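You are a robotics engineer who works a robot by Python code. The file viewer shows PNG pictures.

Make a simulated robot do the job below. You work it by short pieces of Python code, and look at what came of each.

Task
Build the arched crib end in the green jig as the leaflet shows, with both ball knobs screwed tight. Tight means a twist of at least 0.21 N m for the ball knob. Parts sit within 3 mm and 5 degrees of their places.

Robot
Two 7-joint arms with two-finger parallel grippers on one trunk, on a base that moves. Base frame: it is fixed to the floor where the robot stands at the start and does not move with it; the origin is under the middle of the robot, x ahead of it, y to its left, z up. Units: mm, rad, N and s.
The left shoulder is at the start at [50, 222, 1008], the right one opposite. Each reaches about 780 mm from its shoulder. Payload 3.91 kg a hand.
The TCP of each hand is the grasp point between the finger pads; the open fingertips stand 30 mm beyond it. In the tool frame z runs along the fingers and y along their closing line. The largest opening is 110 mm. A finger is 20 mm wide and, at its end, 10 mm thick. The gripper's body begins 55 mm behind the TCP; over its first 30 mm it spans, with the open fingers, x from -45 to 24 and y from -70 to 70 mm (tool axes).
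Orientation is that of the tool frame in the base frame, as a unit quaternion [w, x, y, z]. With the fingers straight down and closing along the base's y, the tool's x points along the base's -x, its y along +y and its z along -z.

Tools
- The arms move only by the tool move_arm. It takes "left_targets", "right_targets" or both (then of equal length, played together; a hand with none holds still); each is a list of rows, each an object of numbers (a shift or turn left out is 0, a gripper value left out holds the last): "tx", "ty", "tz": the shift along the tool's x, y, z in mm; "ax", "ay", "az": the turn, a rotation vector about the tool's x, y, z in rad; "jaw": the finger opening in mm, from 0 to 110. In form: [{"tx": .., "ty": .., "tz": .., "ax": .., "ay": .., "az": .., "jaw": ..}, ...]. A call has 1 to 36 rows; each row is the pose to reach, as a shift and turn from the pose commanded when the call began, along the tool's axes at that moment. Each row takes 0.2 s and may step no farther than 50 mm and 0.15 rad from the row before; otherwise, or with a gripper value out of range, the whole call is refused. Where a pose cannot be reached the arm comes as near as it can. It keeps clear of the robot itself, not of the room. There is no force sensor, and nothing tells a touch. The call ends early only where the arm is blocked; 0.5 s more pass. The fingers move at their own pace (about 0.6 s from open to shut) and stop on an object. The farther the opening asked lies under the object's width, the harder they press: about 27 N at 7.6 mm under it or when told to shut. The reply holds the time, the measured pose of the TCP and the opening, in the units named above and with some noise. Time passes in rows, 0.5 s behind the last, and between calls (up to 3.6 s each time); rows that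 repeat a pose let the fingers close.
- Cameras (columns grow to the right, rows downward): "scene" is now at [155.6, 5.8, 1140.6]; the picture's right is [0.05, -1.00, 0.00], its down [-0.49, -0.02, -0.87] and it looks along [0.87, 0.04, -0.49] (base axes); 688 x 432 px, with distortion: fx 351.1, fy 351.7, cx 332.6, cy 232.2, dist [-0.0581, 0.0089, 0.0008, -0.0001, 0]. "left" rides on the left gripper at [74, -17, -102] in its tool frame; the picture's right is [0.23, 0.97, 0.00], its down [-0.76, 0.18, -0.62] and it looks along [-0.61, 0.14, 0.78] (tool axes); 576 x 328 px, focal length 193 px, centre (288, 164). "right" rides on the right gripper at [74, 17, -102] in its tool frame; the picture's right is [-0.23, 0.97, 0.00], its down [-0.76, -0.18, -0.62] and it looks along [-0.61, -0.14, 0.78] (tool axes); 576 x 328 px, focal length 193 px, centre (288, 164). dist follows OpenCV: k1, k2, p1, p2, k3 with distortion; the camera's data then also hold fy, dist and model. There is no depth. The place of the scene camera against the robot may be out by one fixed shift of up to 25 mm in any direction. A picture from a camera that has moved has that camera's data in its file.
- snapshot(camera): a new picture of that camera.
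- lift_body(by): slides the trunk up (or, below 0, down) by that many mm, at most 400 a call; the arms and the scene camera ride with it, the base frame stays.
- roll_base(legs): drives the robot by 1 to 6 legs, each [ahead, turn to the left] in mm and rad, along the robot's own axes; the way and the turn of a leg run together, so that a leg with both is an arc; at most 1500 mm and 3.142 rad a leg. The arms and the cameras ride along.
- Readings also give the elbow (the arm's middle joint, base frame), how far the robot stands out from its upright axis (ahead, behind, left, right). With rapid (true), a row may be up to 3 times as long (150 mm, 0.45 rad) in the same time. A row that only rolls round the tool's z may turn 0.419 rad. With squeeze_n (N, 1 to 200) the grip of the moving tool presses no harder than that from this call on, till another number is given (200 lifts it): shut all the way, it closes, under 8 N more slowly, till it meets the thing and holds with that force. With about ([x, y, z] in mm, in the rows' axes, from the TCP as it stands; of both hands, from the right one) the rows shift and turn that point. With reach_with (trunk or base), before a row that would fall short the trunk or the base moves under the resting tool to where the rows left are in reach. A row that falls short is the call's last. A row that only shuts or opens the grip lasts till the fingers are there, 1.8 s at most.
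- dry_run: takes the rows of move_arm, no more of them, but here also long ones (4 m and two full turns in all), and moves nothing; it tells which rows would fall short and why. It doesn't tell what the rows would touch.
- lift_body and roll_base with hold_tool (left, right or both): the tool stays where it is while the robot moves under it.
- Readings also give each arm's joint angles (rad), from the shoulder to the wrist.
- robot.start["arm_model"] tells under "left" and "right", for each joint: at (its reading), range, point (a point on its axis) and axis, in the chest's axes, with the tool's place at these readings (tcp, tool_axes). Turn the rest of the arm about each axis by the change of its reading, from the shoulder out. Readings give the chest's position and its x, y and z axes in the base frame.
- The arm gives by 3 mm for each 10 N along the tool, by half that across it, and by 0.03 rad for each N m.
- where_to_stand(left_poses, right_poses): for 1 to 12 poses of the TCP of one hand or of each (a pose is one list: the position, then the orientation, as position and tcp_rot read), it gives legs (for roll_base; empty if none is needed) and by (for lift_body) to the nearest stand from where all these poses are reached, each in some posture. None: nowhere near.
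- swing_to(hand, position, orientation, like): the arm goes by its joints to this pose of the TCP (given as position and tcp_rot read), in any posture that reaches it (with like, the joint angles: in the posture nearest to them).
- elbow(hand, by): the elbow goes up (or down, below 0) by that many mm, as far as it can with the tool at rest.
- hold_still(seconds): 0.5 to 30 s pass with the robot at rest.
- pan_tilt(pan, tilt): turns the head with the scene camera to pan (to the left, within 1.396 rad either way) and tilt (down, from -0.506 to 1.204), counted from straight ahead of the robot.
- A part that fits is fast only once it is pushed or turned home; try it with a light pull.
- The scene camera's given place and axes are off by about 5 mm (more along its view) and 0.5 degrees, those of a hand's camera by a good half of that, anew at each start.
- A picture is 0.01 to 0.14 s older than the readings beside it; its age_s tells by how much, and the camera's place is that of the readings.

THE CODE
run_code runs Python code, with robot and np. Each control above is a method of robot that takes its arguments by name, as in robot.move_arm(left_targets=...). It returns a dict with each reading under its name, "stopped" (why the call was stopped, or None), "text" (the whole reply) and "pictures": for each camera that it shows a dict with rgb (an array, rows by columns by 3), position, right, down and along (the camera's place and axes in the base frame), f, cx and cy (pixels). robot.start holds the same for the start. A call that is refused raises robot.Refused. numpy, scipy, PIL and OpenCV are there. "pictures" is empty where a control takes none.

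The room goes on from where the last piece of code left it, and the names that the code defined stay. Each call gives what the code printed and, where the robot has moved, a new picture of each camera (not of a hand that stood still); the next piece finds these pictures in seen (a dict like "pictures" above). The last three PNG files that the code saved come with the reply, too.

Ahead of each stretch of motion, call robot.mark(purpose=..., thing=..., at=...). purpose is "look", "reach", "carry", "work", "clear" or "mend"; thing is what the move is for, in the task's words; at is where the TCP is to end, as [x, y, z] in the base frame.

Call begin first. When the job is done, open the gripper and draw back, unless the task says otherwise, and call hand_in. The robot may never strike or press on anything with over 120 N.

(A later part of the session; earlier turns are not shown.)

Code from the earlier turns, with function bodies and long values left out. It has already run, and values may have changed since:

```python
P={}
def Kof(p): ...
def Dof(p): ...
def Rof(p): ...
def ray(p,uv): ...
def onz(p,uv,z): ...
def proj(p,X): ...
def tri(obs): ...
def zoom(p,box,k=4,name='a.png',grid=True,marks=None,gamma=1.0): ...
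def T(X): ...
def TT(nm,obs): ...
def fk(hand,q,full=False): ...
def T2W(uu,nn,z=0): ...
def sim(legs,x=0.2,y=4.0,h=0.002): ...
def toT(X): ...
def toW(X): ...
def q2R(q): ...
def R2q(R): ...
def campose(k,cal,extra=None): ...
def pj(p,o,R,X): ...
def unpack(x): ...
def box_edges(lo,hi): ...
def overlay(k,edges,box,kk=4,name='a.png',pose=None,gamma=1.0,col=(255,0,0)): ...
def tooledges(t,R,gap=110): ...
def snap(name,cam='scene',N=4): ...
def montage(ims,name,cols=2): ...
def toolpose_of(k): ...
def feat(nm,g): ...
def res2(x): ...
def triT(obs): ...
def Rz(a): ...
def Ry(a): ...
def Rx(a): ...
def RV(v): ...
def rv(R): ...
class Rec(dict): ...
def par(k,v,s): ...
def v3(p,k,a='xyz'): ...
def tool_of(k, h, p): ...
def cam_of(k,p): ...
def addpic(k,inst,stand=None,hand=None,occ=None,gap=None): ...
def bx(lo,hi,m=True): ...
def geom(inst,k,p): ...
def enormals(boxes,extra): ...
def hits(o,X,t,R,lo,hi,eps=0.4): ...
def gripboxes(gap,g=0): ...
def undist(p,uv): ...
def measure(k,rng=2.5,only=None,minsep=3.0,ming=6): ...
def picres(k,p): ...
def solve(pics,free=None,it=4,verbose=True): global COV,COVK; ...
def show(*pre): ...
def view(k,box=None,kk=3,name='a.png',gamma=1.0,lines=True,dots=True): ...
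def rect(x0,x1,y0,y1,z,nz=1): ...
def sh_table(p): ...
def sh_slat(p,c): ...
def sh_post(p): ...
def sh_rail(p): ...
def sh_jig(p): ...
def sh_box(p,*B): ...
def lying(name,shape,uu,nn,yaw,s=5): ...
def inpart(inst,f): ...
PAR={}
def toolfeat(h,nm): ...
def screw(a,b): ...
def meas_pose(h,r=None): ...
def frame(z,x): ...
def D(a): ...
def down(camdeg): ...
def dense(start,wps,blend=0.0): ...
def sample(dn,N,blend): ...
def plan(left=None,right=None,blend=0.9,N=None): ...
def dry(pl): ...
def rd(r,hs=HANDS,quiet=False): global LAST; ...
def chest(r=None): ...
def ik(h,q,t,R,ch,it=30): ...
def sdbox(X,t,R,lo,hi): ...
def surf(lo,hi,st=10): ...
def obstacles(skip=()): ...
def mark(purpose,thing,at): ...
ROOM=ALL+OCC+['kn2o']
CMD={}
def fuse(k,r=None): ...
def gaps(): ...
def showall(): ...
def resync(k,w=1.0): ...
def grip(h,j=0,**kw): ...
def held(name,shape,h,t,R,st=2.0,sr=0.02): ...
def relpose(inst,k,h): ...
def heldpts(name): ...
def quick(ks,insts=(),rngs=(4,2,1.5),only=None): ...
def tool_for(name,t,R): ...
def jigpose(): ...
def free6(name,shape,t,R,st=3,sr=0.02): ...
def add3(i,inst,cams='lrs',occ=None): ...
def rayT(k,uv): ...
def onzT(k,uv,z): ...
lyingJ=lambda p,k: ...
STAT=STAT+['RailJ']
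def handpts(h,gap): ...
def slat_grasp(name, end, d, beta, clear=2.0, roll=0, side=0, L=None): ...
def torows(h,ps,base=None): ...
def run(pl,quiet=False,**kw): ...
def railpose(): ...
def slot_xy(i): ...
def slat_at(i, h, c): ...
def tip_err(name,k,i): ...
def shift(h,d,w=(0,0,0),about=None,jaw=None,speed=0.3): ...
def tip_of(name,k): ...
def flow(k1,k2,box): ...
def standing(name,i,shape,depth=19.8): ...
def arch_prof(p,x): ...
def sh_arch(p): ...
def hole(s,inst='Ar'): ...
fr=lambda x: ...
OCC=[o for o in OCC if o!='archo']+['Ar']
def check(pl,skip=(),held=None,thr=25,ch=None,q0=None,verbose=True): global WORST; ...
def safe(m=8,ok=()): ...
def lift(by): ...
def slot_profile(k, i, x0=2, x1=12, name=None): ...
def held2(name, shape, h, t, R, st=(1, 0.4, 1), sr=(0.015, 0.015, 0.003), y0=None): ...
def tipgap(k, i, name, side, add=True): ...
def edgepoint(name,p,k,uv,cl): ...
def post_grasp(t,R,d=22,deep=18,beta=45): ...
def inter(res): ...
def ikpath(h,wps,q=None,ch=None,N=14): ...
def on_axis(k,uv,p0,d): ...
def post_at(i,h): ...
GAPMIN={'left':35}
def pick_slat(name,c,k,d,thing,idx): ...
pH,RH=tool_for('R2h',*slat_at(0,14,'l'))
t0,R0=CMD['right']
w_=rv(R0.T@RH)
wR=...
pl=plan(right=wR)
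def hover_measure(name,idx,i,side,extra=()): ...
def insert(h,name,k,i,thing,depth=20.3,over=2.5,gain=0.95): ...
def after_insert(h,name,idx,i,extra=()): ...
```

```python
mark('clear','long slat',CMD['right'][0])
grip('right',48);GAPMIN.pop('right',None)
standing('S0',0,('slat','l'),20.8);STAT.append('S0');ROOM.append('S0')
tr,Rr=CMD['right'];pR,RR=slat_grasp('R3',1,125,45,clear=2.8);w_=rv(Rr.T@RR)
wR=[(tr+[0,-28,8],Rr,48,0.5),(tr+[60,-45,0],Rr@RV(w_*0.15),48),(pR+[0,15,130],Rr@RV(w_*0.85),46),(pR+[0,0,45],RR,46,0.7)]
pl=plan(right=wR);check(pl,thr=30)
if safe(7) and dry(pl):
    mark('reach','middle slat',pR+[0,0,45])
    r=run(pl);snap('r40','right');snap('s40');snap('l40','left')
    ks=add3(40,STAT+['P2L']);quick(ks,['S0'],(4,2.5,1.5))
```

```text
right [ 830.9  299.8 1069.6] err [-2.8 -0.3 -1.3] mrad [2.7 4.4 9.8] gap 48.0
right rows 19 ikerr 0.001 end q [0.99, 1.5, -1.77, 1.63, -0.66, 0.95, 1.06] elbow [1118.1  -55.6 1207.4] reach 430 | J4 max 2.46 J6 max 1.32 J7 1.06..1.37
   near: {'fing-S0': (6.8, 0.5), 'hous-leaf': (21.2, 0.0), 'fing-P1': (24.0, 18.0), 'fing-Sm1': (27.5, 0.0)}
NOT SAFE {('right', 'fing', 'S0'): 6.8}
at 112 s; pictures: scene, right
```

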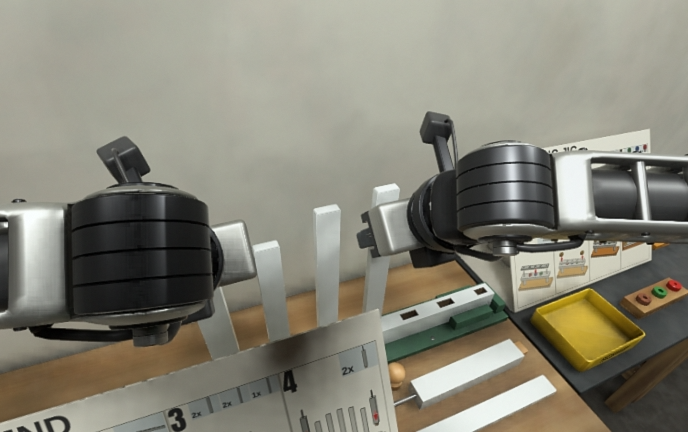

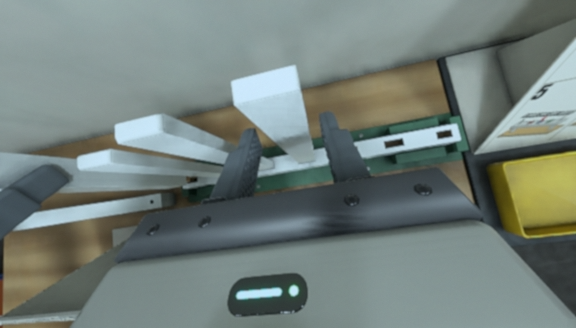

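```python
if safe(5) and dry(pl):
    mark('reach','middle slat',pR+[0,0,45])
    r=run(pl);snap('r40','right');snap('s40');snap('l40','left')
    ks=add3(40,STAT+['P2L']);quick(ks,['S0'],(4,2.5,1.5))
    o,R=cam_of('r40',PAR)
    view('r40',(170,0,420,200),4,'a.png',gamma=.8)
```

```text
dry: every row is in reach
t 116.1 chest [ 600.5 -137.5 1233.1]
right [963.4 149.3 869.8] err [-1.   0.3 -1.3] mrad [1.6 3.  3.6] gap 45.9 elbow [1117.7  -54.5 1209.7] q [0.95, 1.49, -1.72, 1.63, -0.66, 0.95, 1.05]
fit: {'l40': (74, 0.89), 'r40': (50, 0.51), 's40': (100, 0.63)}
l40. x=1.3(0.2) y=1.0(0.1) z=-0.2(0.2) a=-2.4m(0.4) b=1.6m(0.3) c=0.8m(0.4)
r40. x=-0.1(0.1) y=1.4(0.0) z=-1.6(0.0) a=-2.4m(0.3) b=0.2m(0.5) c=0.8m(0.6)
s40. x=1.3(0.2) y=0.1(0.4) z=0.5(0.2) a=-1.3m(0.6) b=0.2m(0.3) c=-1.4m(0.5)
S0. x=0.3(0.2) y=-0.1(0.2) z=-0.1(0.2) a=0.3m(1.1) b=0.5m(1.3) c=-3.9m(4.5)
at 116 s; pictures: scene, right, a.png
```

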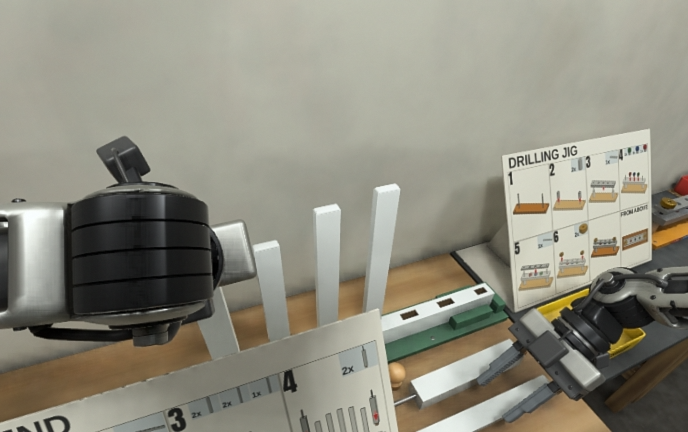

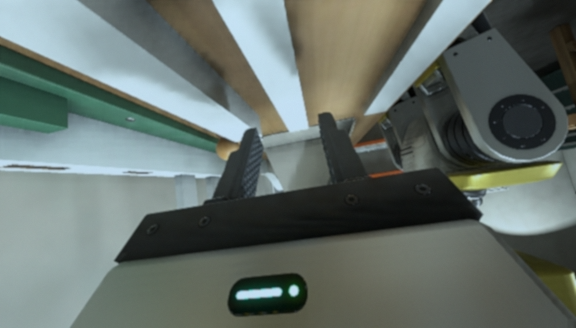

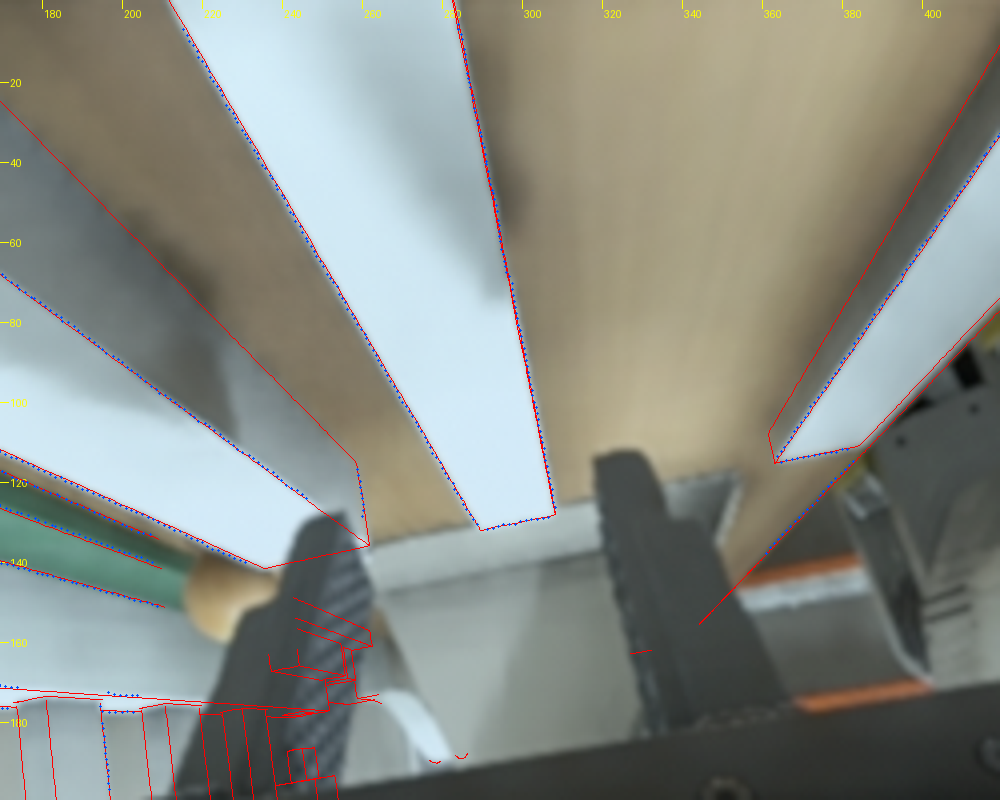

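```python
r=pick_slat('R3','m','r40',125,'middle slat',41)
if r is not None and 27<r['right_finger_gap']<31:
    pH,RH=tool_for('R3h',*slat_at(1,14,'m'));print(pH)
    t0,R0=CMD['right'];w_=rv(R0.T@RH)
    wR=[(t0+[3,0,35],R0,0,0.5),(t0+[10,10,120],R0@RV(w_*0.2),0),((960,220,1040),R0@RV(w_*0.75),0),(pH+[12,-25,20],RH,0),(pH,RH,0,0.5)]
    pl=plan(right=wR);res=check(pl,held={'right':heldpts('R3h')},thr=35)
    if safe(8) and dry(pl):
        mark('carry','middle slat',pH)
        r=run(pl)
        hover_measure('R3h',42,1,-1,['P2L'])
```

```text
resync right [-0.5  0.2 -2.1] [-0.9  4.7  4.1]
right rows 4 ikerr 0.001 end q [0.88, 1.38, -1.76, 1.5, -0.58, 0.9, 0.94] elbow [1111.8  -34.  1182.7] reach 455 | J4 max 1.60 J6 max 0.94 J7 0.94..1.03
   near: {'cam-tray': (1.3, 3.0), 'fing-tab': (2.8, 3.0), 'fing-R3': (7.2, 3.0), 'fing-P1': (7.9, 3.0), 'cam-R3': (23.3, 3.0), 'hous-P1': (24.9, 3.0)}
NOT SAFE {('right', 'cam', 'tray'): 1.3}
at 116 s; pictures: none, as the robot has not moved
```

```python
def pick_slat(name,c,k,d,thing,idx):
    resync(k,0.8);p,R=slat_grasp(name,1,d,45,clear=2.8)
    pl=plan(right=[(p+[0,0,22],R,44,0.6),(p,R,44,0.3)],blend=0.4);GAPMIN.pop('right',None);check(pl)
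    if not safe(6,ok=['fing-tab']): return None
    mark('reach',thing,p);r=run(pl,quiet=True)
    k2='r'+str(idx);snap(k2,'right');add3(idx,STAT,'r');quick([k2],[],(3,2,1.5))
    t,Rt=tool_of(k2,'right',PAR);print('tip corner',t+Rt@[10,0,30],'vs',p+R@[10,0,30])
    a_,b_=relpose(name,k2,'right');print('slat y in tool',a_[1])
    r=grip('right')
    held2(name+'h',('slat',c),'right',a_,b_@Rz(np.pi));STAT.remove(name);ROOM.remove(name);GAPMIN['right']=29
    return r
r=pick_slat('R3','m','r40',150,'middle slat',41)
if r is not None and 27<r['right_finger_gap']<31:
    pH,RH=tool_for('R3h',*slat_at(1,14,'m'));print(pH)
    t0,R0=CMD['right'];w_=rv(R0.T@RH)
    wR=[(t0+[0,0,35],R0,0,0.5),(t0+[10,10,110],R0@RV(w_*0.2),0),((950,220,1020),R0@RV(w_*0.75),0),(pH+[12,-25,20],RH,0),(pH,RH,0,0.5)]
    pl=plan(right=wR);res=check(pl,held={'right':heldpts('R3h')},thr=35)
    if safe(8) and dry(pl):
        mark('carry','middle slat',pH)
        r=run(pl)
        hover_measure('R3h',42,1,-1,['P2L'])
```

```text
resync right [-0.1  0.  -0.4] [-0.2  0.9  0.8]
right rows 4 ikerr 0.001 end q [0.88, 1.38, -1.76, 1.58, -0.62, 0.83, 1.0] elbow [1111.3  -32.2 1181.5] reach 440 | J4 max 1.64 J6 max 0.92 J7 1.00..1.06
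   near: {'fing-tab': (2.8, 3.0), 'fing-R3': (7.2, 3.0), 'fing-P1': (7.3, 3.0), 'cam-R3': (18.4, 3.0), 'cam-tray': (20.1, 3.0), 'hous-P1': (24.9, 3.0)}
right [937.9 149.5 827. ] err [-1.5  0.6  0.9] mrad [-0.8 -5.6  3.8] gap 44.0
fit: {'r41': (33, 0.47)}
r41. x=0.3(0.1) y=0.4(0.1) z=-1.8(0.0) a=-1.4m(0.4) b=2.0m(0.5) c=0.9m(0.6)
tip corner [924.6 148.6 798. ] vs [925.3 148.8 797.8]
slat y in tool -0.17637513786410858
right [938.  148.5 827.5] err [-1.5 -0.3  1.4] mrad [-1.  -6.1 -3.9] gap 29.0
[ 906.5  298.2 1004.9]
right rows 20 ikerr 0.001 end q [1.13, 1.41, -1.49, 2.28, -2.61, 0.94, 1.21] elbow [1114.   -27.2 1206. ] reach 281 | J4 max 2.38 J6 max 0.98 J7 1.03..1.29
   near: {'held-tab': (8.2, 0.0), 'fing-tab': (12.0, 0.0), 'held-RailJ': (14.0, 19.0), 'fing-P1': (15.2, 0.0), 'cam-tray': (22.6, 0.0), 'held-P1': (28.8, 0.0), 'fing-S0': (30.8, 19.0), 'held-leafb': (32.1, 0.0), 'hous-P1': (34.1, 0.0)}
dry: every row is in reach
t 122.5 chest [ 601.7 -137.2 1234.4]
right [ 904.6  298.8 1005.1] err [-1.9  0.6  0.2] mrad [ 2.3 -5.  -3. ] gap 29.0 elbow [1114.8  -22.  1204.9] q [1.1, 1.4, -1.46, 2.28, -2.62, 0.96, 1.22]
fit: {'l42': (68, 0.68), 'r42': (79, 0.82), 's42': (105, 0.63)}
l42. x=1.2(0.1) y=1.0(0.1) z=-0.2(0.1) a=-2.0m(0.4) b=1.5m(0.3) c=1.2m(0.3)
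r42. x=-0.7(0.1) y=0.1(0.1) z=-0.1(0.1) a=-2.6m(0.5) b=0.6m(0.4) c=-0.6m(0.3)
s42. x=1.4(0.2) y=-0.4(0.3) z=0.6(0.2) a=-0.7m(0.6) b=0.6m(0.3) c=-1.0m(0.6)
R3h. x=-0.8(0.2) y=0.0(0.1) z=-0.9(0.1) a=9.5m(5.6) b=3.2m(1.1) c=2.6m(1.1)
tip-slot [-0.8  1.1 15.3] tilt mrad [  4.2  -7.4 -12.8]
gap edges -6.41 -2.51 blur 1.15
fit: {'l42': (67, 0.61), 'r42': (79, 0.76), 's42': (105, 0.58)}
l42. x=1.2(0.1) y=1.0(0.1) z=-0.2(0.1) a=-2.1m(0.4) b=1.4m(0.3) c=1.1m(0.3)
r42. x=-0.7(0.1) y=0.1(0.1) z=-0.1(0.1) a=-2.7m(0.5) b=0.6m(0.4) c=-0.7m(0.3)
s42. x=1.4(0.2) y=-0.4(0.3) z=0.6(0.2) a=-0.7m(0.6) b=0.6m(0.3) c=-1.1m(0.6)
R3h. x=-0.8(0.2) y=-0.0(0.1) z=-0.9(0.1) a=10.9m(5.7) b=2.6m(1.1) c=2.4m(1.1)
tip-slot [-0.8  0.9 15.3] tilt mrad [  3.5  -7.2 -14.3]
at 122 s; pictures: scene, right, a.png
```

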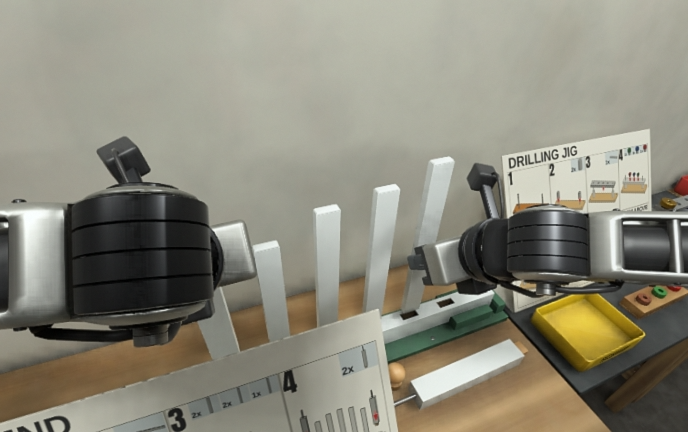

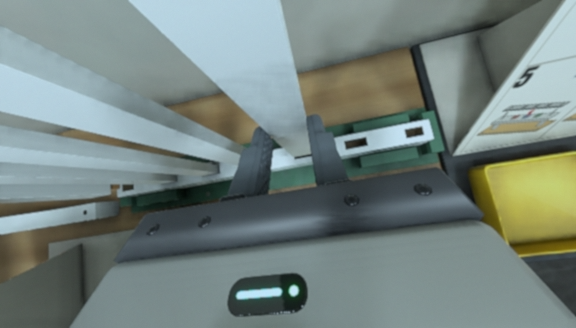

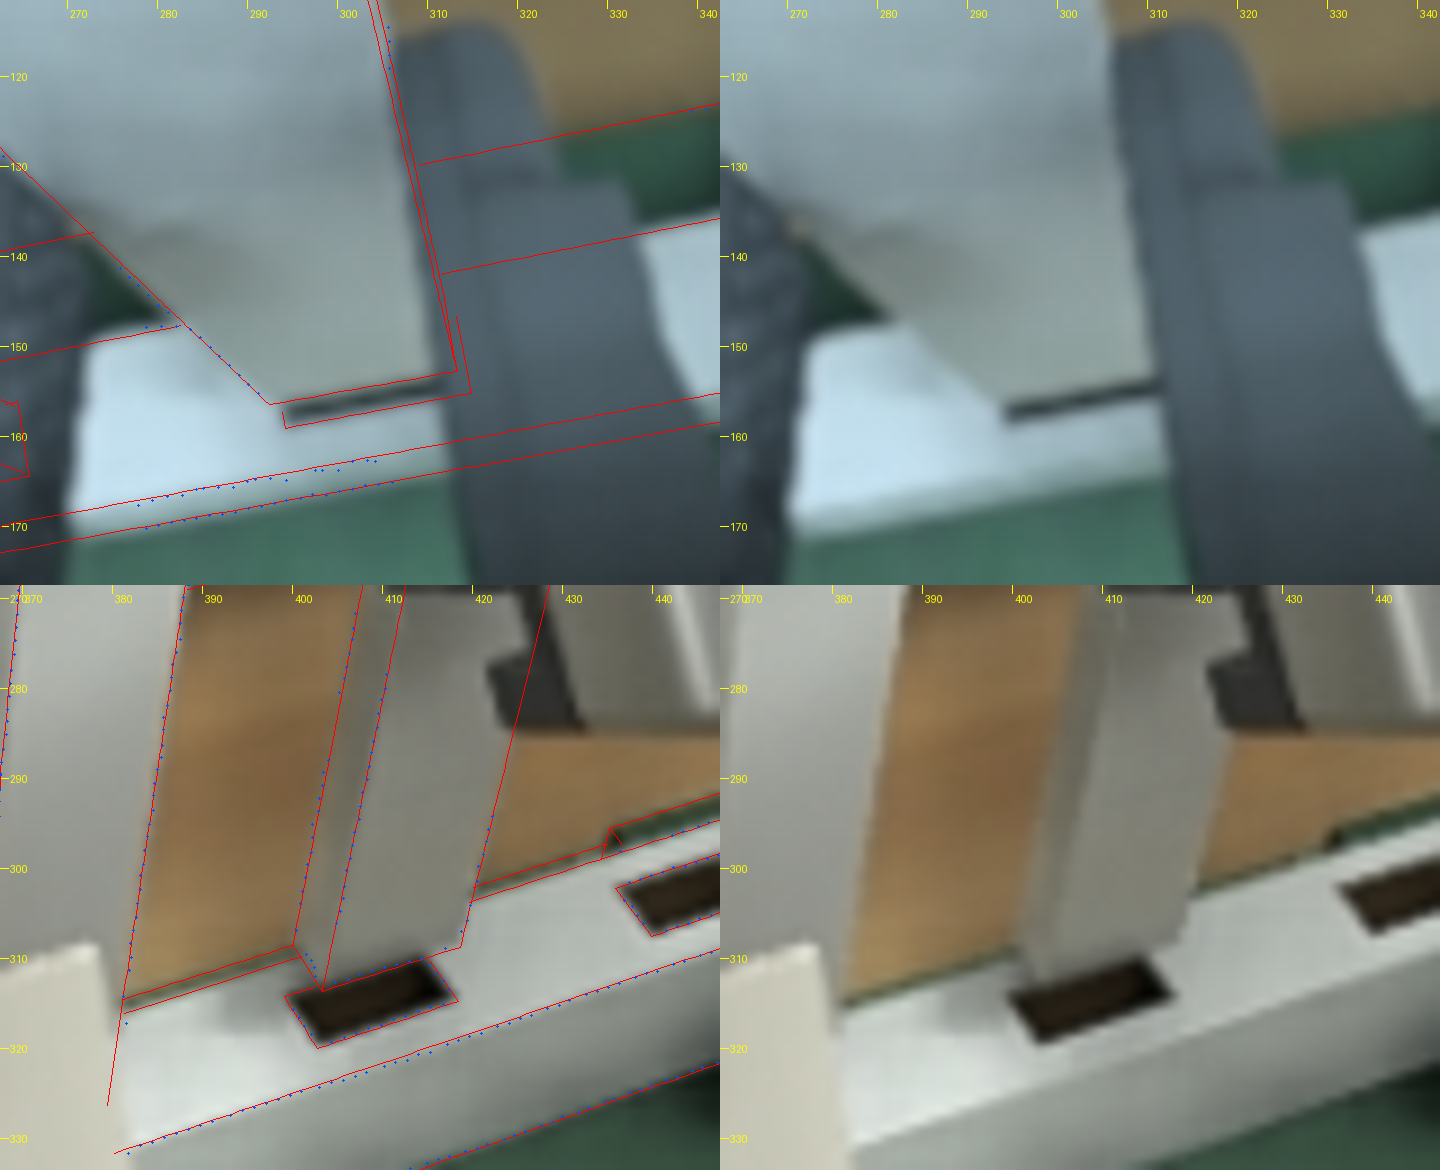

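```python
ok=insert('right','R3h','r42',1,'middle slat')
e,a=after_insert('right','R3h',43,1)
if ok and e[2]<-19:
    mark('clear','middle slat',CMD['right'][0])
    grip('right',48);GAPMIN.pop('right',None)
    standing('S1',1,('slat','m'),20.8);STAT.append('S1');ROOM.append('S1')
    tr,Rr=CMD['right'];pR,RR=slat_grasp('R1',1,110,45,clear=2.8);w_=rv(Rr.T@RR)
    wR=[(tr+[0,-30,8],Rr,48,0.5),(tr+[35,-70,10],Rr@RV(w_*0.2),48),(pR+[0,30,110],Rr@RV(w_*0.85),46),(pR+[0,0,45],RR,46,0.7)]
    pl=plan(right=wR);check(pl,thr=30)
    if safe(5) and dry(pl):
        mark('reach','short slat',pR+[0,0,45])
        r=run(pl);snap('r44','right');snap('s44');snap('l44','left')
        ks=add3(44,STAT+['P2L']);quick(ks,['S1'],(4,2.5,1.5))
```

```text
tip-slot [-0.8  0.9 15.3] tilt mrad [  3.5  -7.2 -14.3]
right [906.3 297.8 984.2] err [-2.1  0.   1.5] mrad [-0.9 -4.7 -3.5] gap 29.0
right [906.5 298.8 969.5] err [-1.9  1.1  2.6] mrad [ 2.7 -5.6 -4. ] gap 29.0
fit: {'r43': (76, 0.74)}
r43. x=0.8(0.1) y=-0.0(0.1) z=-2.2(0.1) a=-3.2m(0.5) b=-0.6m(0.4) c=0.7m(0.3)
tip-slot [  0.1   0.5 -20.5] tilt mrad [ 2.  -0.7 -2.8]
right [906.5 297.8 968.4] err [-2.   0.1  1.5] mrad [ 2.7 -5.6 -4. ] gap 47.7
right rows 19 ikerr 0.001 end q [1.12, 1.76, -2.09, 1.91, -0.7, 0.81, 0.91] elbow [1118.9 -129.1 1240.4] reach 371 | J4 max 2.34 J6 max 0.88 J7 0.91..1.33
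   near: {'fing-S1': (7.9, 0.0), 'fing-S0': (27.4, 0.0), 'cam-S1': (28.4, 0.0)}
dry: every row is in reach
t 130.4 chest [ 601.  -135.7 1231.2]
right [953.5  37.6 872.9] err [-2.   0.7  1.8] mrad [ 0.4  1.6 -2.5] gap 47.1 elbow [1119.  -125.4 1242.3] q [1.06, 1.77, -2.04, 1.93, -0.69, 0.8, 0.92]
fit: {'l44': (66, 0.8), 'r44': (43, 0.92), 's44': (116, 0.61)}
l44. x=1.1(0.2) y=1.0(0.1) z=-0.2(0.2) a=-2.1m(0.4) b=1.6m(0.3) c=0.8m(0.4)
r44. x=-0.3(0.2) y=0.7(0.1) z=-2.1(0.1) a=-1.3m(0.5) b=1.3m(0.6) c=0.5m(0.6)
s44. x=1.3(0.2) y=-0.0(0.3) z=0.4(0.2) a=-1.1m(0.6) b=0.2m(0.3) c=-1.4m(0.5)
S1. x=-0.2(0.3) y=0.0(0.3) z=-0.0(0.4) a=28.1m(2.4) b=2.4m(2.1) c=-7.3m(8.4)
at 130 s; pictures: scene, right
```

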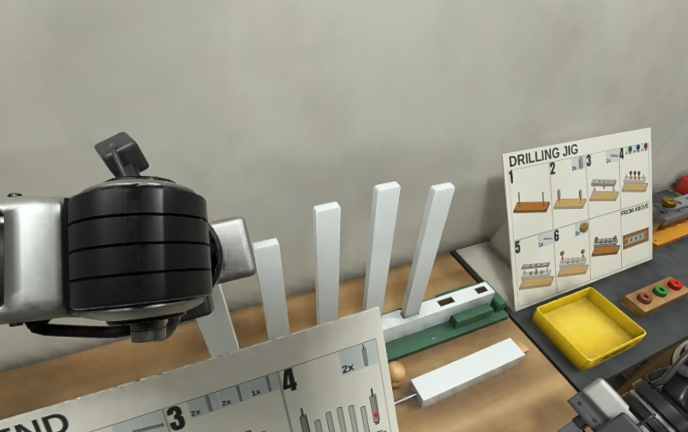

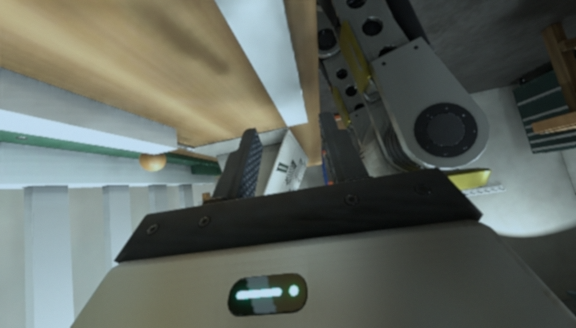

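```python
r=pick_slat('R1','s','r44',110,'short slat',45)
if r is not None and 27<r['right_finger_gap']<31:
    pH,RH=tool_for('R1h',*slat_at(2,14,'s'));print(pH)
    t0,R0=CMD['right'];w_=rv(R0.T@RH)
    wR=[(t0+[0,0,35],R0,0,0.5),(t0+[15,25,100],R0@RV(w_*0.2),0),((990,190,1020),R0@RV(w_*0.75),0),(pH+[6,-30,18],RH,0),(pH,RH,0,0.5)]
    pl=plan(right=wR);res=check(pl,held={'right':heldpts('R1h')},thr=35)
    if safe(7) and dry(pl):
        mark('carry','short slat',pH)
        r=run(pl)
        hover_measure('R1h',46,2,-1,['P2L'])
        quick(['r46','s46','l46'],['S1','S0','Sm1','Sm2'],(4,2.5,1.5))
        view('s46',(230,150,520,340),5,'b.png')
```

```text
resync right [-2.9 -0.1  2.3] [-2.1  0.7 -0.6]
right rows 4 ikerr 0.001 end q [1.05, 1.61, -2.17, 1.78, -0.51, 0.72, 0.71] elbow [1121.3  -88.3 1219. ] reach 399 | J4 max 1.89 J6 max 0.78 J7 0.71..0.87
   near: {'fing-tab': (2.8, 3.0), 'fing-R1': (7.2, 3.0)}
right [956.4  37.2 824.6] err [ 0.8  0.2 -1.5] mrad [-1.2  0.7 -1.8] gap 43.9
fit: {'r45': (31, 0.85)}
r45. x=-0.1(0.3) y=0.9(0.1) z=-1.5(0.1) a=-3.7m(0.4) b=1.7m(0.5) c=0.9m(0.6)
tip corner [942.1  36.9 796.9] vs [941.4  37.  797.8]
slat y in tool -0.1057952574974582
right [956.6  37.3 824.7] err [ 1.   0.4 -1.4] mrad [ 3.3 -1.9 -0.7] gap 28.7
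[ 981.6  300.  1013.9]
right rows 20 ikerr 0.001 end q [1.14, 1.6, -1.46, 2.17, -2.39, 0.71, 0.95] elbow [1121.4  -74.7 1228.1] reach 309 | J4 max 2.35 J6 max 0.86 J7 0.75..1.09
   near: {'held-tab': (10.1, 0.0), 'fing-tab': (12.0, 0.0), 'held-RailJ': (14.0, 19.0), 'fing-S1': (29.7, 19.0), 'hous-S1': (33.1, 19.0), 'held-leaf': (34.0, 0.0)}
dry: every row is in reach
t 136.7 chest [ 601.  -135.9 1231.5]
right [ 980.1  299.3 1013.8] err [-1.5 -0.7 -0.1] mrad [ 9.6 -3.6 -2.4] gap 28.7 elbow [1123.   -76.9 1223.2] q [1.07, 1.59, -1.39, 2.17, -2.41, 0.72, 0.97]
fit: {'l46': (63, 0.73), 'r46': (73, 0.93), 's46': (131, 0.57)}
l46. x=1.1(0.1) y=1.0(0.1) z=-0.2(0.1) a=-2.0m(0.4) b=1.6m(0.3) c=1.1m(0.4)
r46. x=0.1(0.1) y=1.0(0.1) z=-1.7(0.2) a=-1.1m(0.5) b=-0.9m(0.5) c=-0.4m(0.3)
s46. x=1.3(0.2) y=-0.2(0.3) z=0.3(0.2) a=-0.8m(0.5) b=0.4m(0.3) c=-1.1m(0.5)
R1h. x=0.1(0.2) y=0.0(0.1) z=-0.2(0.2) a=3.3m(7.9) b=0.8m(1.3) c=2.0m(1.2)
tip-slot [-0.2 -0.3 14.1] tilt mrad [ 8.1 -5.7 -6.6]
gap edges -6.37 -4.54 blur 1.19
fit: {'l46': (63, 0.6), 'r46': (75, 0.9), 's46': (131, 0.58)}
l46. x=1.1(0.1) y=1.0(0.1) z=-0.2(0.1) a=-2.0m(0.4) b=1.6m(0.3) c=1.1m(0.4)
r46. x=0.1(0.1) y=1.0(0.1) z=-1.7(0.2) a=-1.1m(0.5) b=-0.9m(0.5) c=-0.5m(0.3)
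s46. x=1.3(0.2) y=-0.2(0.3) z=0.3(0.2) a=-0.9m(0.5) b=0.3m(0.3) c=-1.1m(0.5)
R1h. x=0.1(0.2) y=-0.0(0.1) z=-0.0(0.1) a=2.5m(7.8) b=-0.7m(1.1) c=1.5m(1.1)
tip-slot [-0.3 -0.6 14.1] tilt mrad [ 6.6 -5.2 -5.9]
fit: {'r46': (73, 0.7), 's46': (130, 0.66), 'l46': (62, 0.49)}
r46. x=-0.1(0.2) y=0.9(0.1) z=-1.7(0.1) a=-0.4m(0.6) b=-1.2m(0.5) c=-0.5m(0.4)
s46. x=0.9(0.3) y=-0.6(0.4) z=-0.2(0.3) a=-0.3m(0.6) b=-0.8m(0.4) c=-0.7m(0.5)
l46. x=0.7(0.2) y=0.8(0.2) z=-0.2(0.2) a=-1.2m(0.6) b=1.1m(0.4) c=0.9m(0.4)
S1. x=-0.3(0.3) y=0.1(0.2) z=0.1(0.2) a=30.1m(1.2) b=-0.1m(1.4) c=12.6m(2.6)
S0. x=0.2(0.3) y=-0.1(0.2) z=-0.3(0.2) a=0.5m(1.1) b=-0.2m(1.4) c=7.5m(3.3)
Sm1. x=-0.2(0.3) y=0.6(0.2) z=-0.5(0.2) a=2.4m(1.1) b=-0.8m(1.5) c=2.1m(3.5)
Sm2. x=0.4(0.4) y=-0.1(0.5) z=-1.1(0.3) a=1.7m(2.1) b=-0.5m(2.0) c=-9.9m(7.4)
at 137 s; pictures: scene, right, a.png, b.png
```

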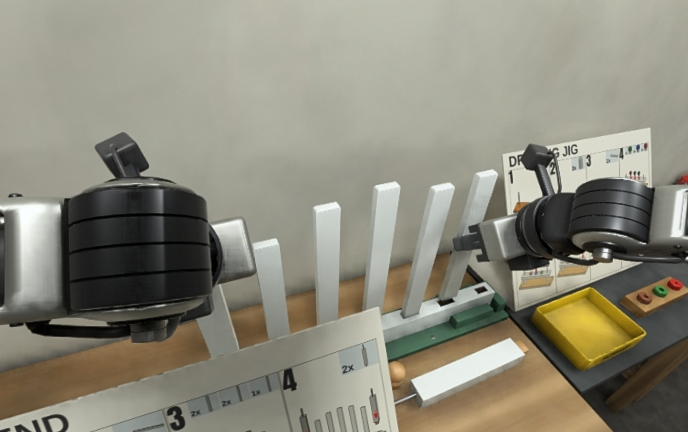

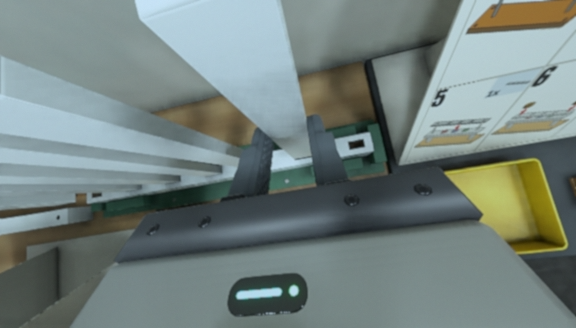

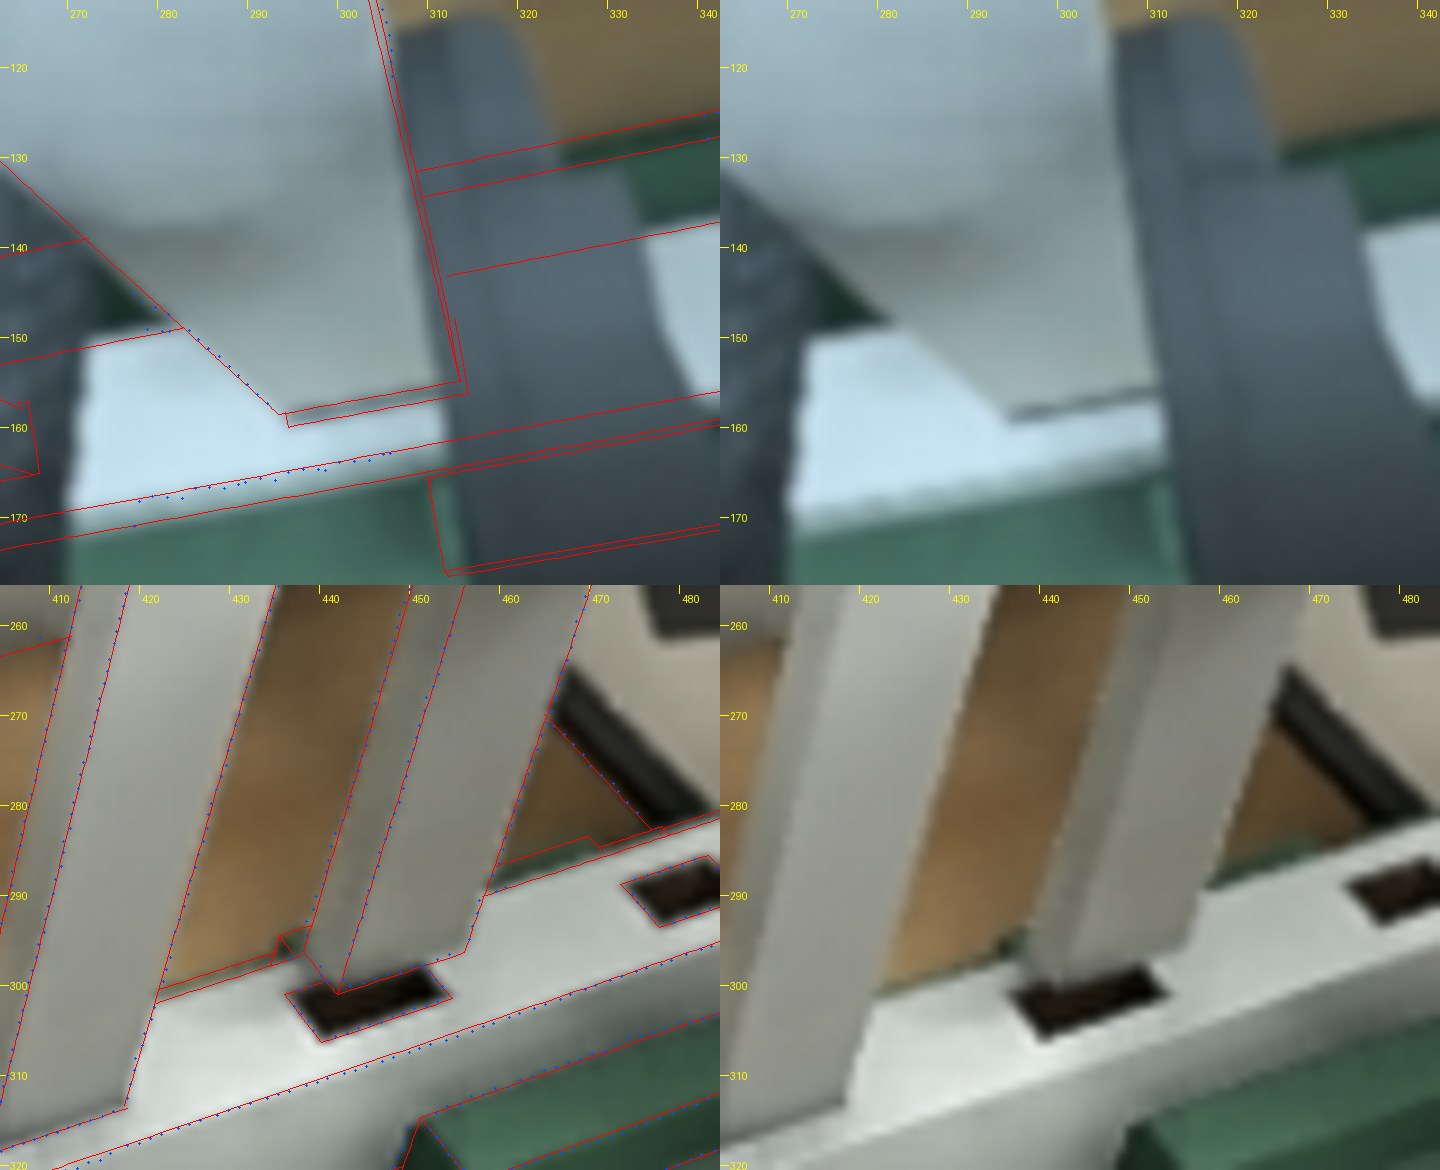

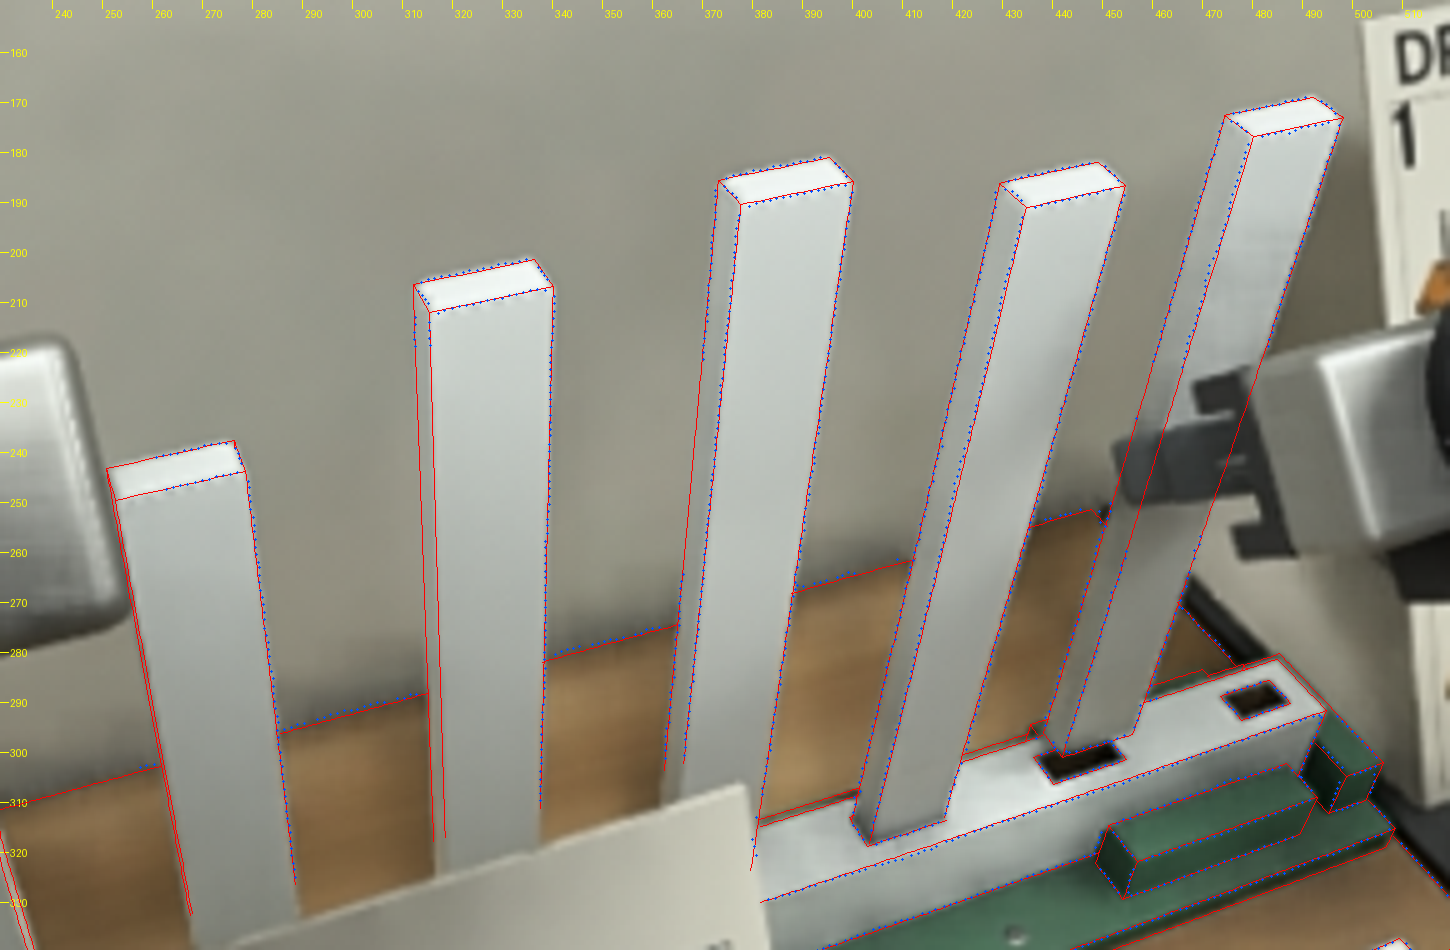

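```python
ok=insert('right','R1h','r46',2,'short slat',over=1.8)
e,a=after_insert('right','R1h',47,2)
def release(h,thing,j=48,w=29,up=0):
    t,R=CMD[h];t=t+[0,0,up];mark('clear',thing,t)
    return run({h:[(t,R,w-8),(t,R,w-4),(t,R,w+1),(t,R,w+6),(t,R,j)]},quiet=True)
if ok and e[2]<-19:
    release('right','short slat',up=0.8);GAPMIN.pop('right',None)
    standing('S2',2,('slat','s'),20.8);STAT.append('S2');ROOM.append('S2')
    snap('r48','right');snap('s48');snap('l48','left')
    ks=add3(48,STAT+['P2L']);quick(ks,['S2','S1','P2L'],(4,2.5,1.5));tip_err('P2L','l48',-3)
```

```text
tip-slot [-0.5 -0.6 14.1] tilt mrad [ 7.3 -5.6 -5.8]
right [982.7 301.1 993.8] err [-0.1 -0.3  0.9] mrad [ 6.6 -2.3  1. ] gap 28.7
right [982.5 302.  979.2] err [-0.3  0.5  1.4] mrad [ 5.3 -0.1  1.9] gap 28.7
fit: {'r47': (70, 0.84)}
r47. x=-0.4(0.1) y=1.2(0.0) z=-1.2(0.2) a=-2.4m(0.4) b=-0.9m(0.5) c=0.2m(0.3)
tip-slot [  0.4   0.2 -20.5] tilt mrad [-1.   4.4  4.6]
right [983.7 301.8 977. ] err [ 0.8  0.3 -1.6] mrad [ 2.2 -1.5 -3.4] gap 47.9
fit: {'l48': (63, 0.53), 'r48': (68, 0.69), 's48': (124, 0.68)}
l48. x=0.6(0.2) y=0.7(0.1) z=-0.2(0.1) a=-1.1m(0.4) b=0.9m(0.3) c=0.8m(0.4)
r48. x=-0.8(0.1) y=0.6(0.1) z=-1.5(0.2) a=-1.8m(0.5) b=-1.1m(0.5) c=0.1m(0.4)
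s48. x=0.7(0.2) y=-0.6(0.3) z=-0.3(0.2) a=-0.0m(0.5) b=-0.9m(0.3) c=-0.9m(0.5)
S2. x=-0.1(0.3) y=0.1(0.3) z=0.1(0.2) a=2.6m(1.3) b=1.0m(1.3) c=-25.3m(5.2)
S1. x=0.1(0.3) y=0.6(0.2) z=0.2(0.2) a=33.0m(1.2) b=-1.5m(1.4) c=1.7m(2.8)
P2L. x=-0.2(0.2) y=0.3(0.1) z=0.1(0.1) a=-12.0m(5.7) b=0.8m(3.0) c=0.8m(2.4)
tip-slot [ 1.7  0.9 23.9] tilt mrad [ 1.6 -3.9 11.8]
at 141 s; pictures: scene, right
```

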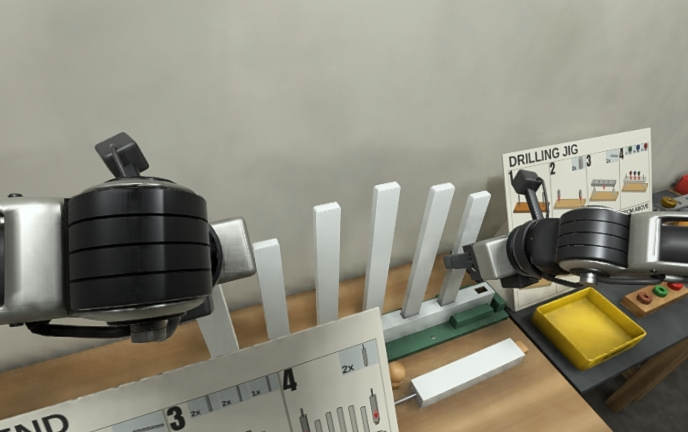

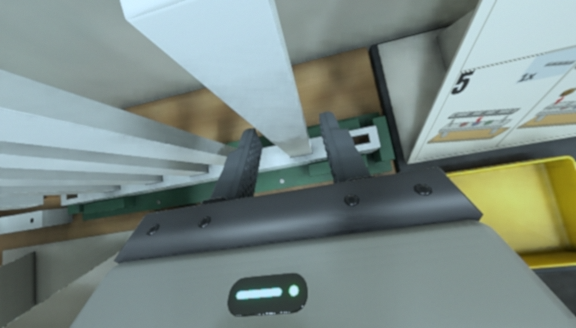

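```python
ims=[]
for k,w,hh,kk in[('l48',45,30,8),('r48',45,30,8),('r46',45,30,8),('r42',45,30,8)]:
    o,R=cam_of(k,PAR);c=pj(P[k],o,R,slot_xy(-3)+[0,0,15])[0].astype(int);b=(c[0]-w,c[1]-hh,c[0]+w,c[1]+hh)
    ims+=[view(k,b,kk,None,gamma=.8),zoom(k,b,kk,None,gamma=.8)]
montage(ims[:4],'a.png');montage(ims[4:],'b.png');view('s48',(170,270,290,380),8,'c.png')
```

```text
at 141 s; pictures: a.png, b.png, c.png
```

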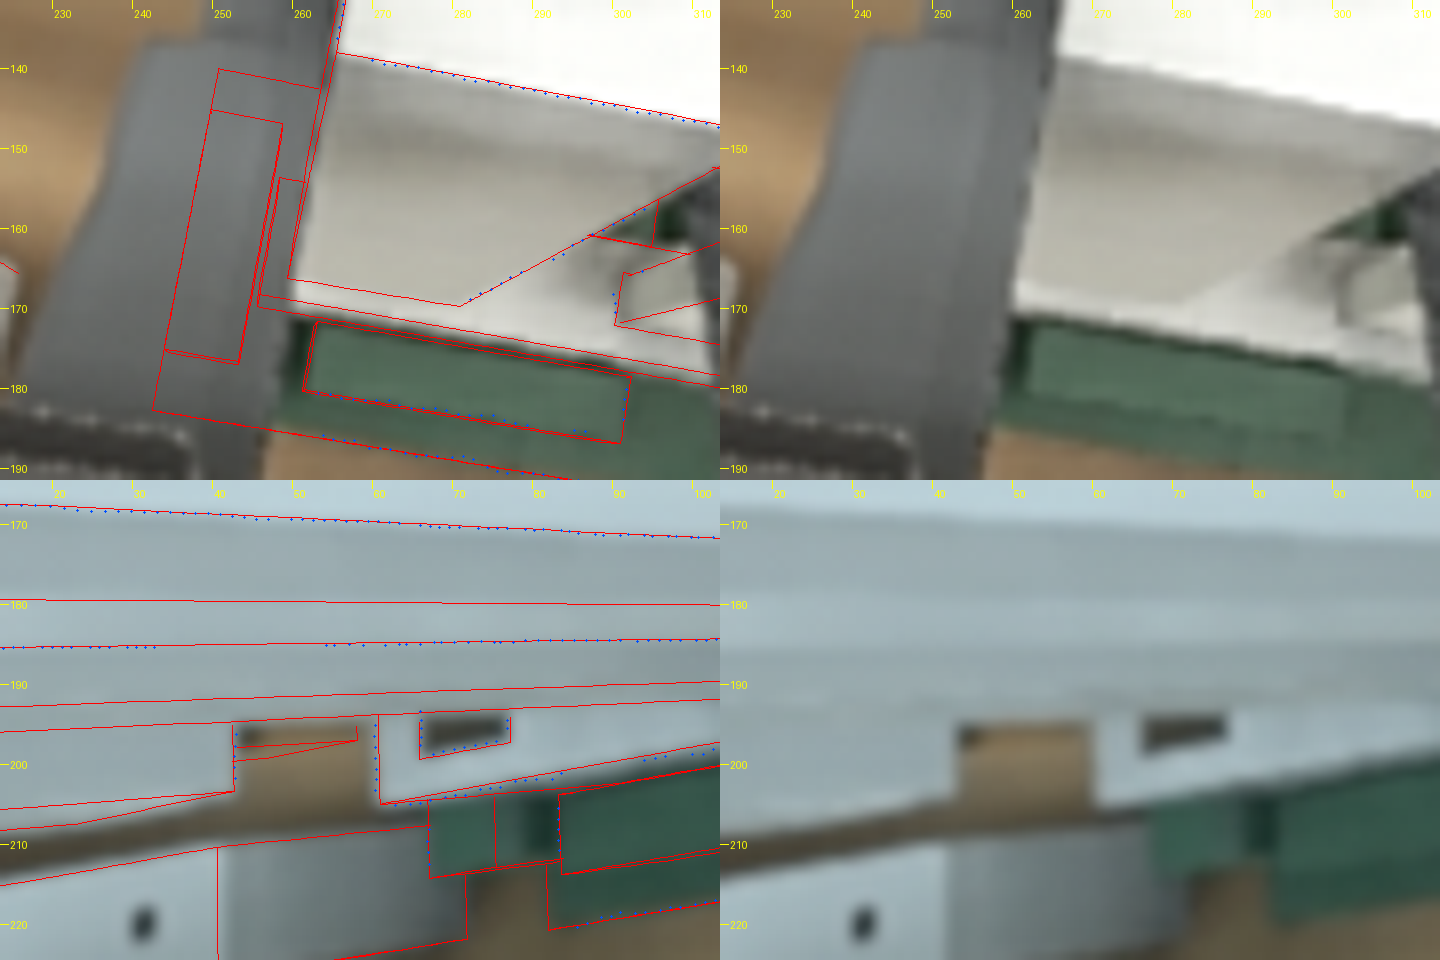

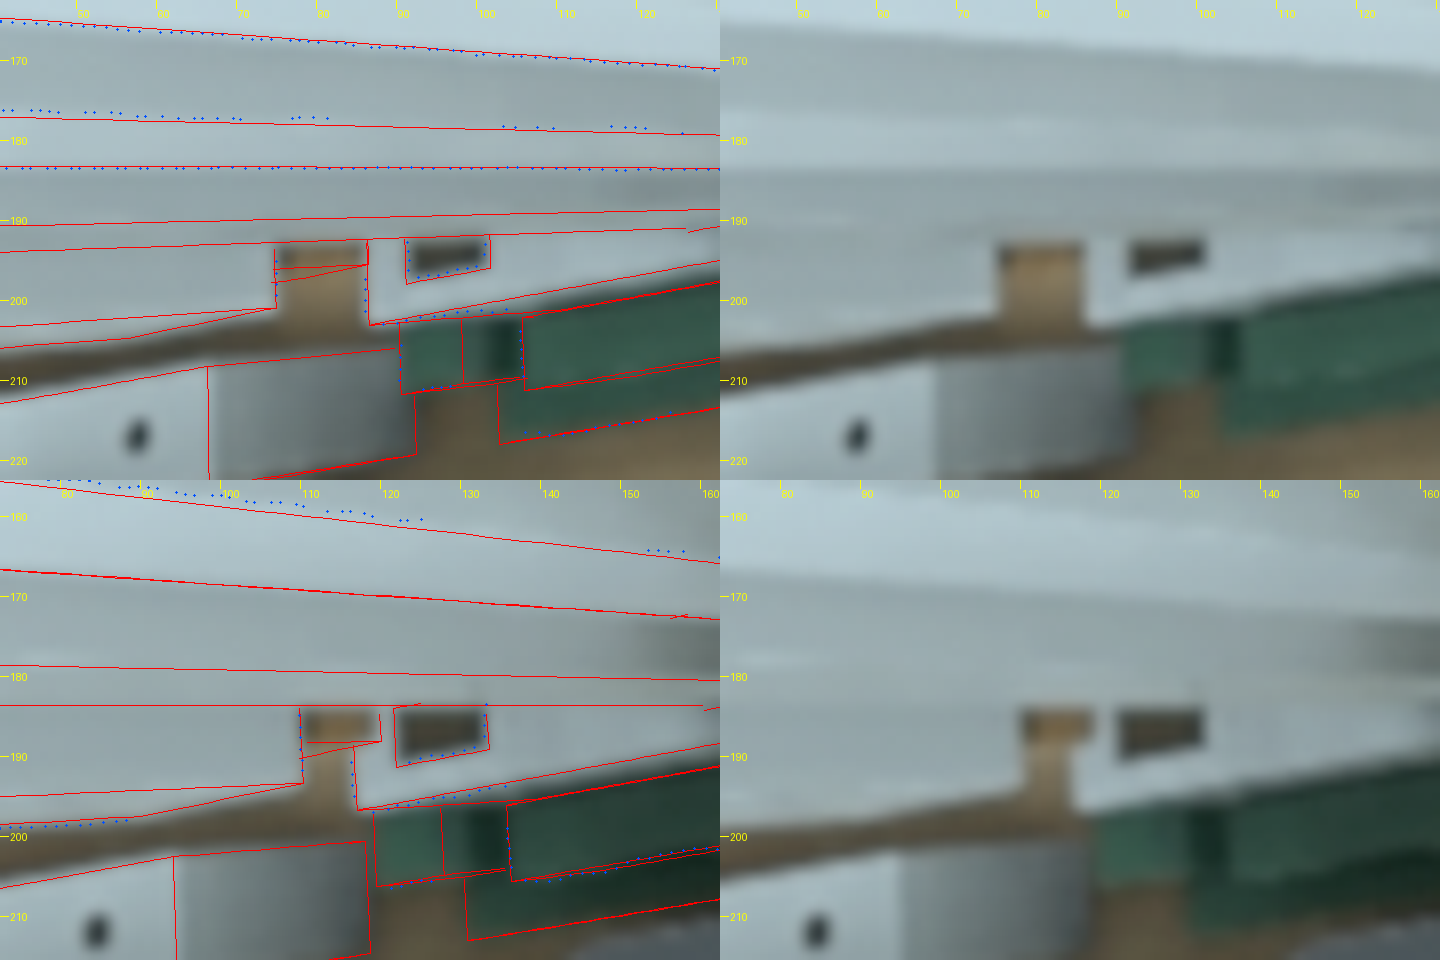

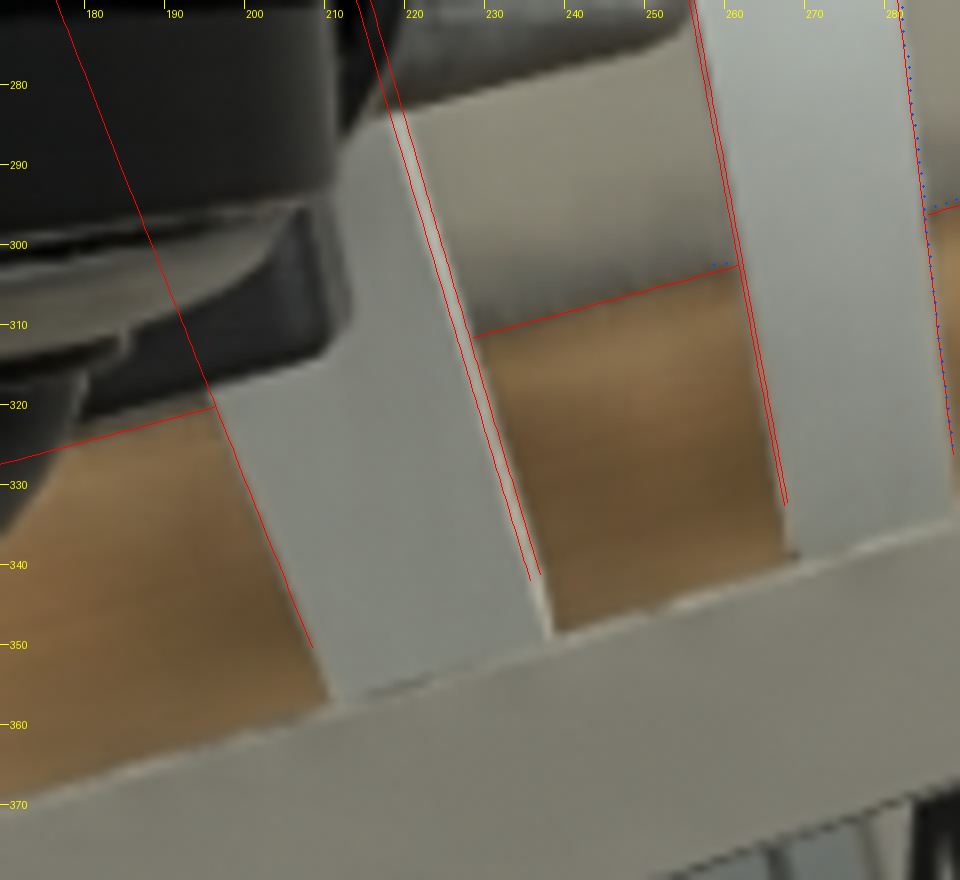

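```python
ok=insert('left','P2L','l48',-3,'left post',depth=20.3,over=2.5)
e,a=after_insert('left','P2L',49,-3)
print('post in hand',flow('l48','l49',(262,60,340,150)))
snap('r49','right');addpic('r49',STAT+['P2L'],hand={'left':'l49'},occ=OCC,gap=gaps());quick(['r49'],[],(2,1.5),only=STAT)
o,R=cam_of('r49',PAR);c=pj(P['r49'],o,R,slot_xy(-3))[0].astype(int);b=(c[0]-45,c[1]-30,c[0]+45,c[1]+30)
montage([view('l49',(235,130,325,190),8,None),zoom('l49',(235,130,325,190),8,None),view('r49',b,8,None,gamma=.8),zoom('r49',b,8,None,gamma=.8)],'a.png')
```

```text
tip-slot [ 1.7  0.9 23.9] tilt mrad [ 1.6 -3.9 11.8]
left [ 602.4  297.9 1054.3] err [ 0.   0.3 -0.2] mrad [ 2.3 -4.7  2.5] gap 35.6
left [ 603.   298.3 1040.1] err [0.7 0.7 1.4] mrad [ 4.3 -4.5  0.5] gap 35.6
fit: {'l49': (54, 0.62)}
l49. x=-0.2(0.2) y=1.1(0.1) z=0.1(0.2) a=-0.2m(0.4) b=0.4m(0.2) c=-0.9m(0.4)
tip-slot [  0.5   0.3 -19.9] tilt mrad [ 4.1 -2.4  3.3]
post in hand ([0.02, -0.04], 0.953)
fit: {'r49': (71, 1.2)}
r49. x=-0.2(0.0) y=-0.2(0.0) z=-0.1(0.1) a=-1.0m(0.4) b=2.2m(0.4) c=-1.5m(0.4)
at 144 s; pictures: scene, left, a.png
```

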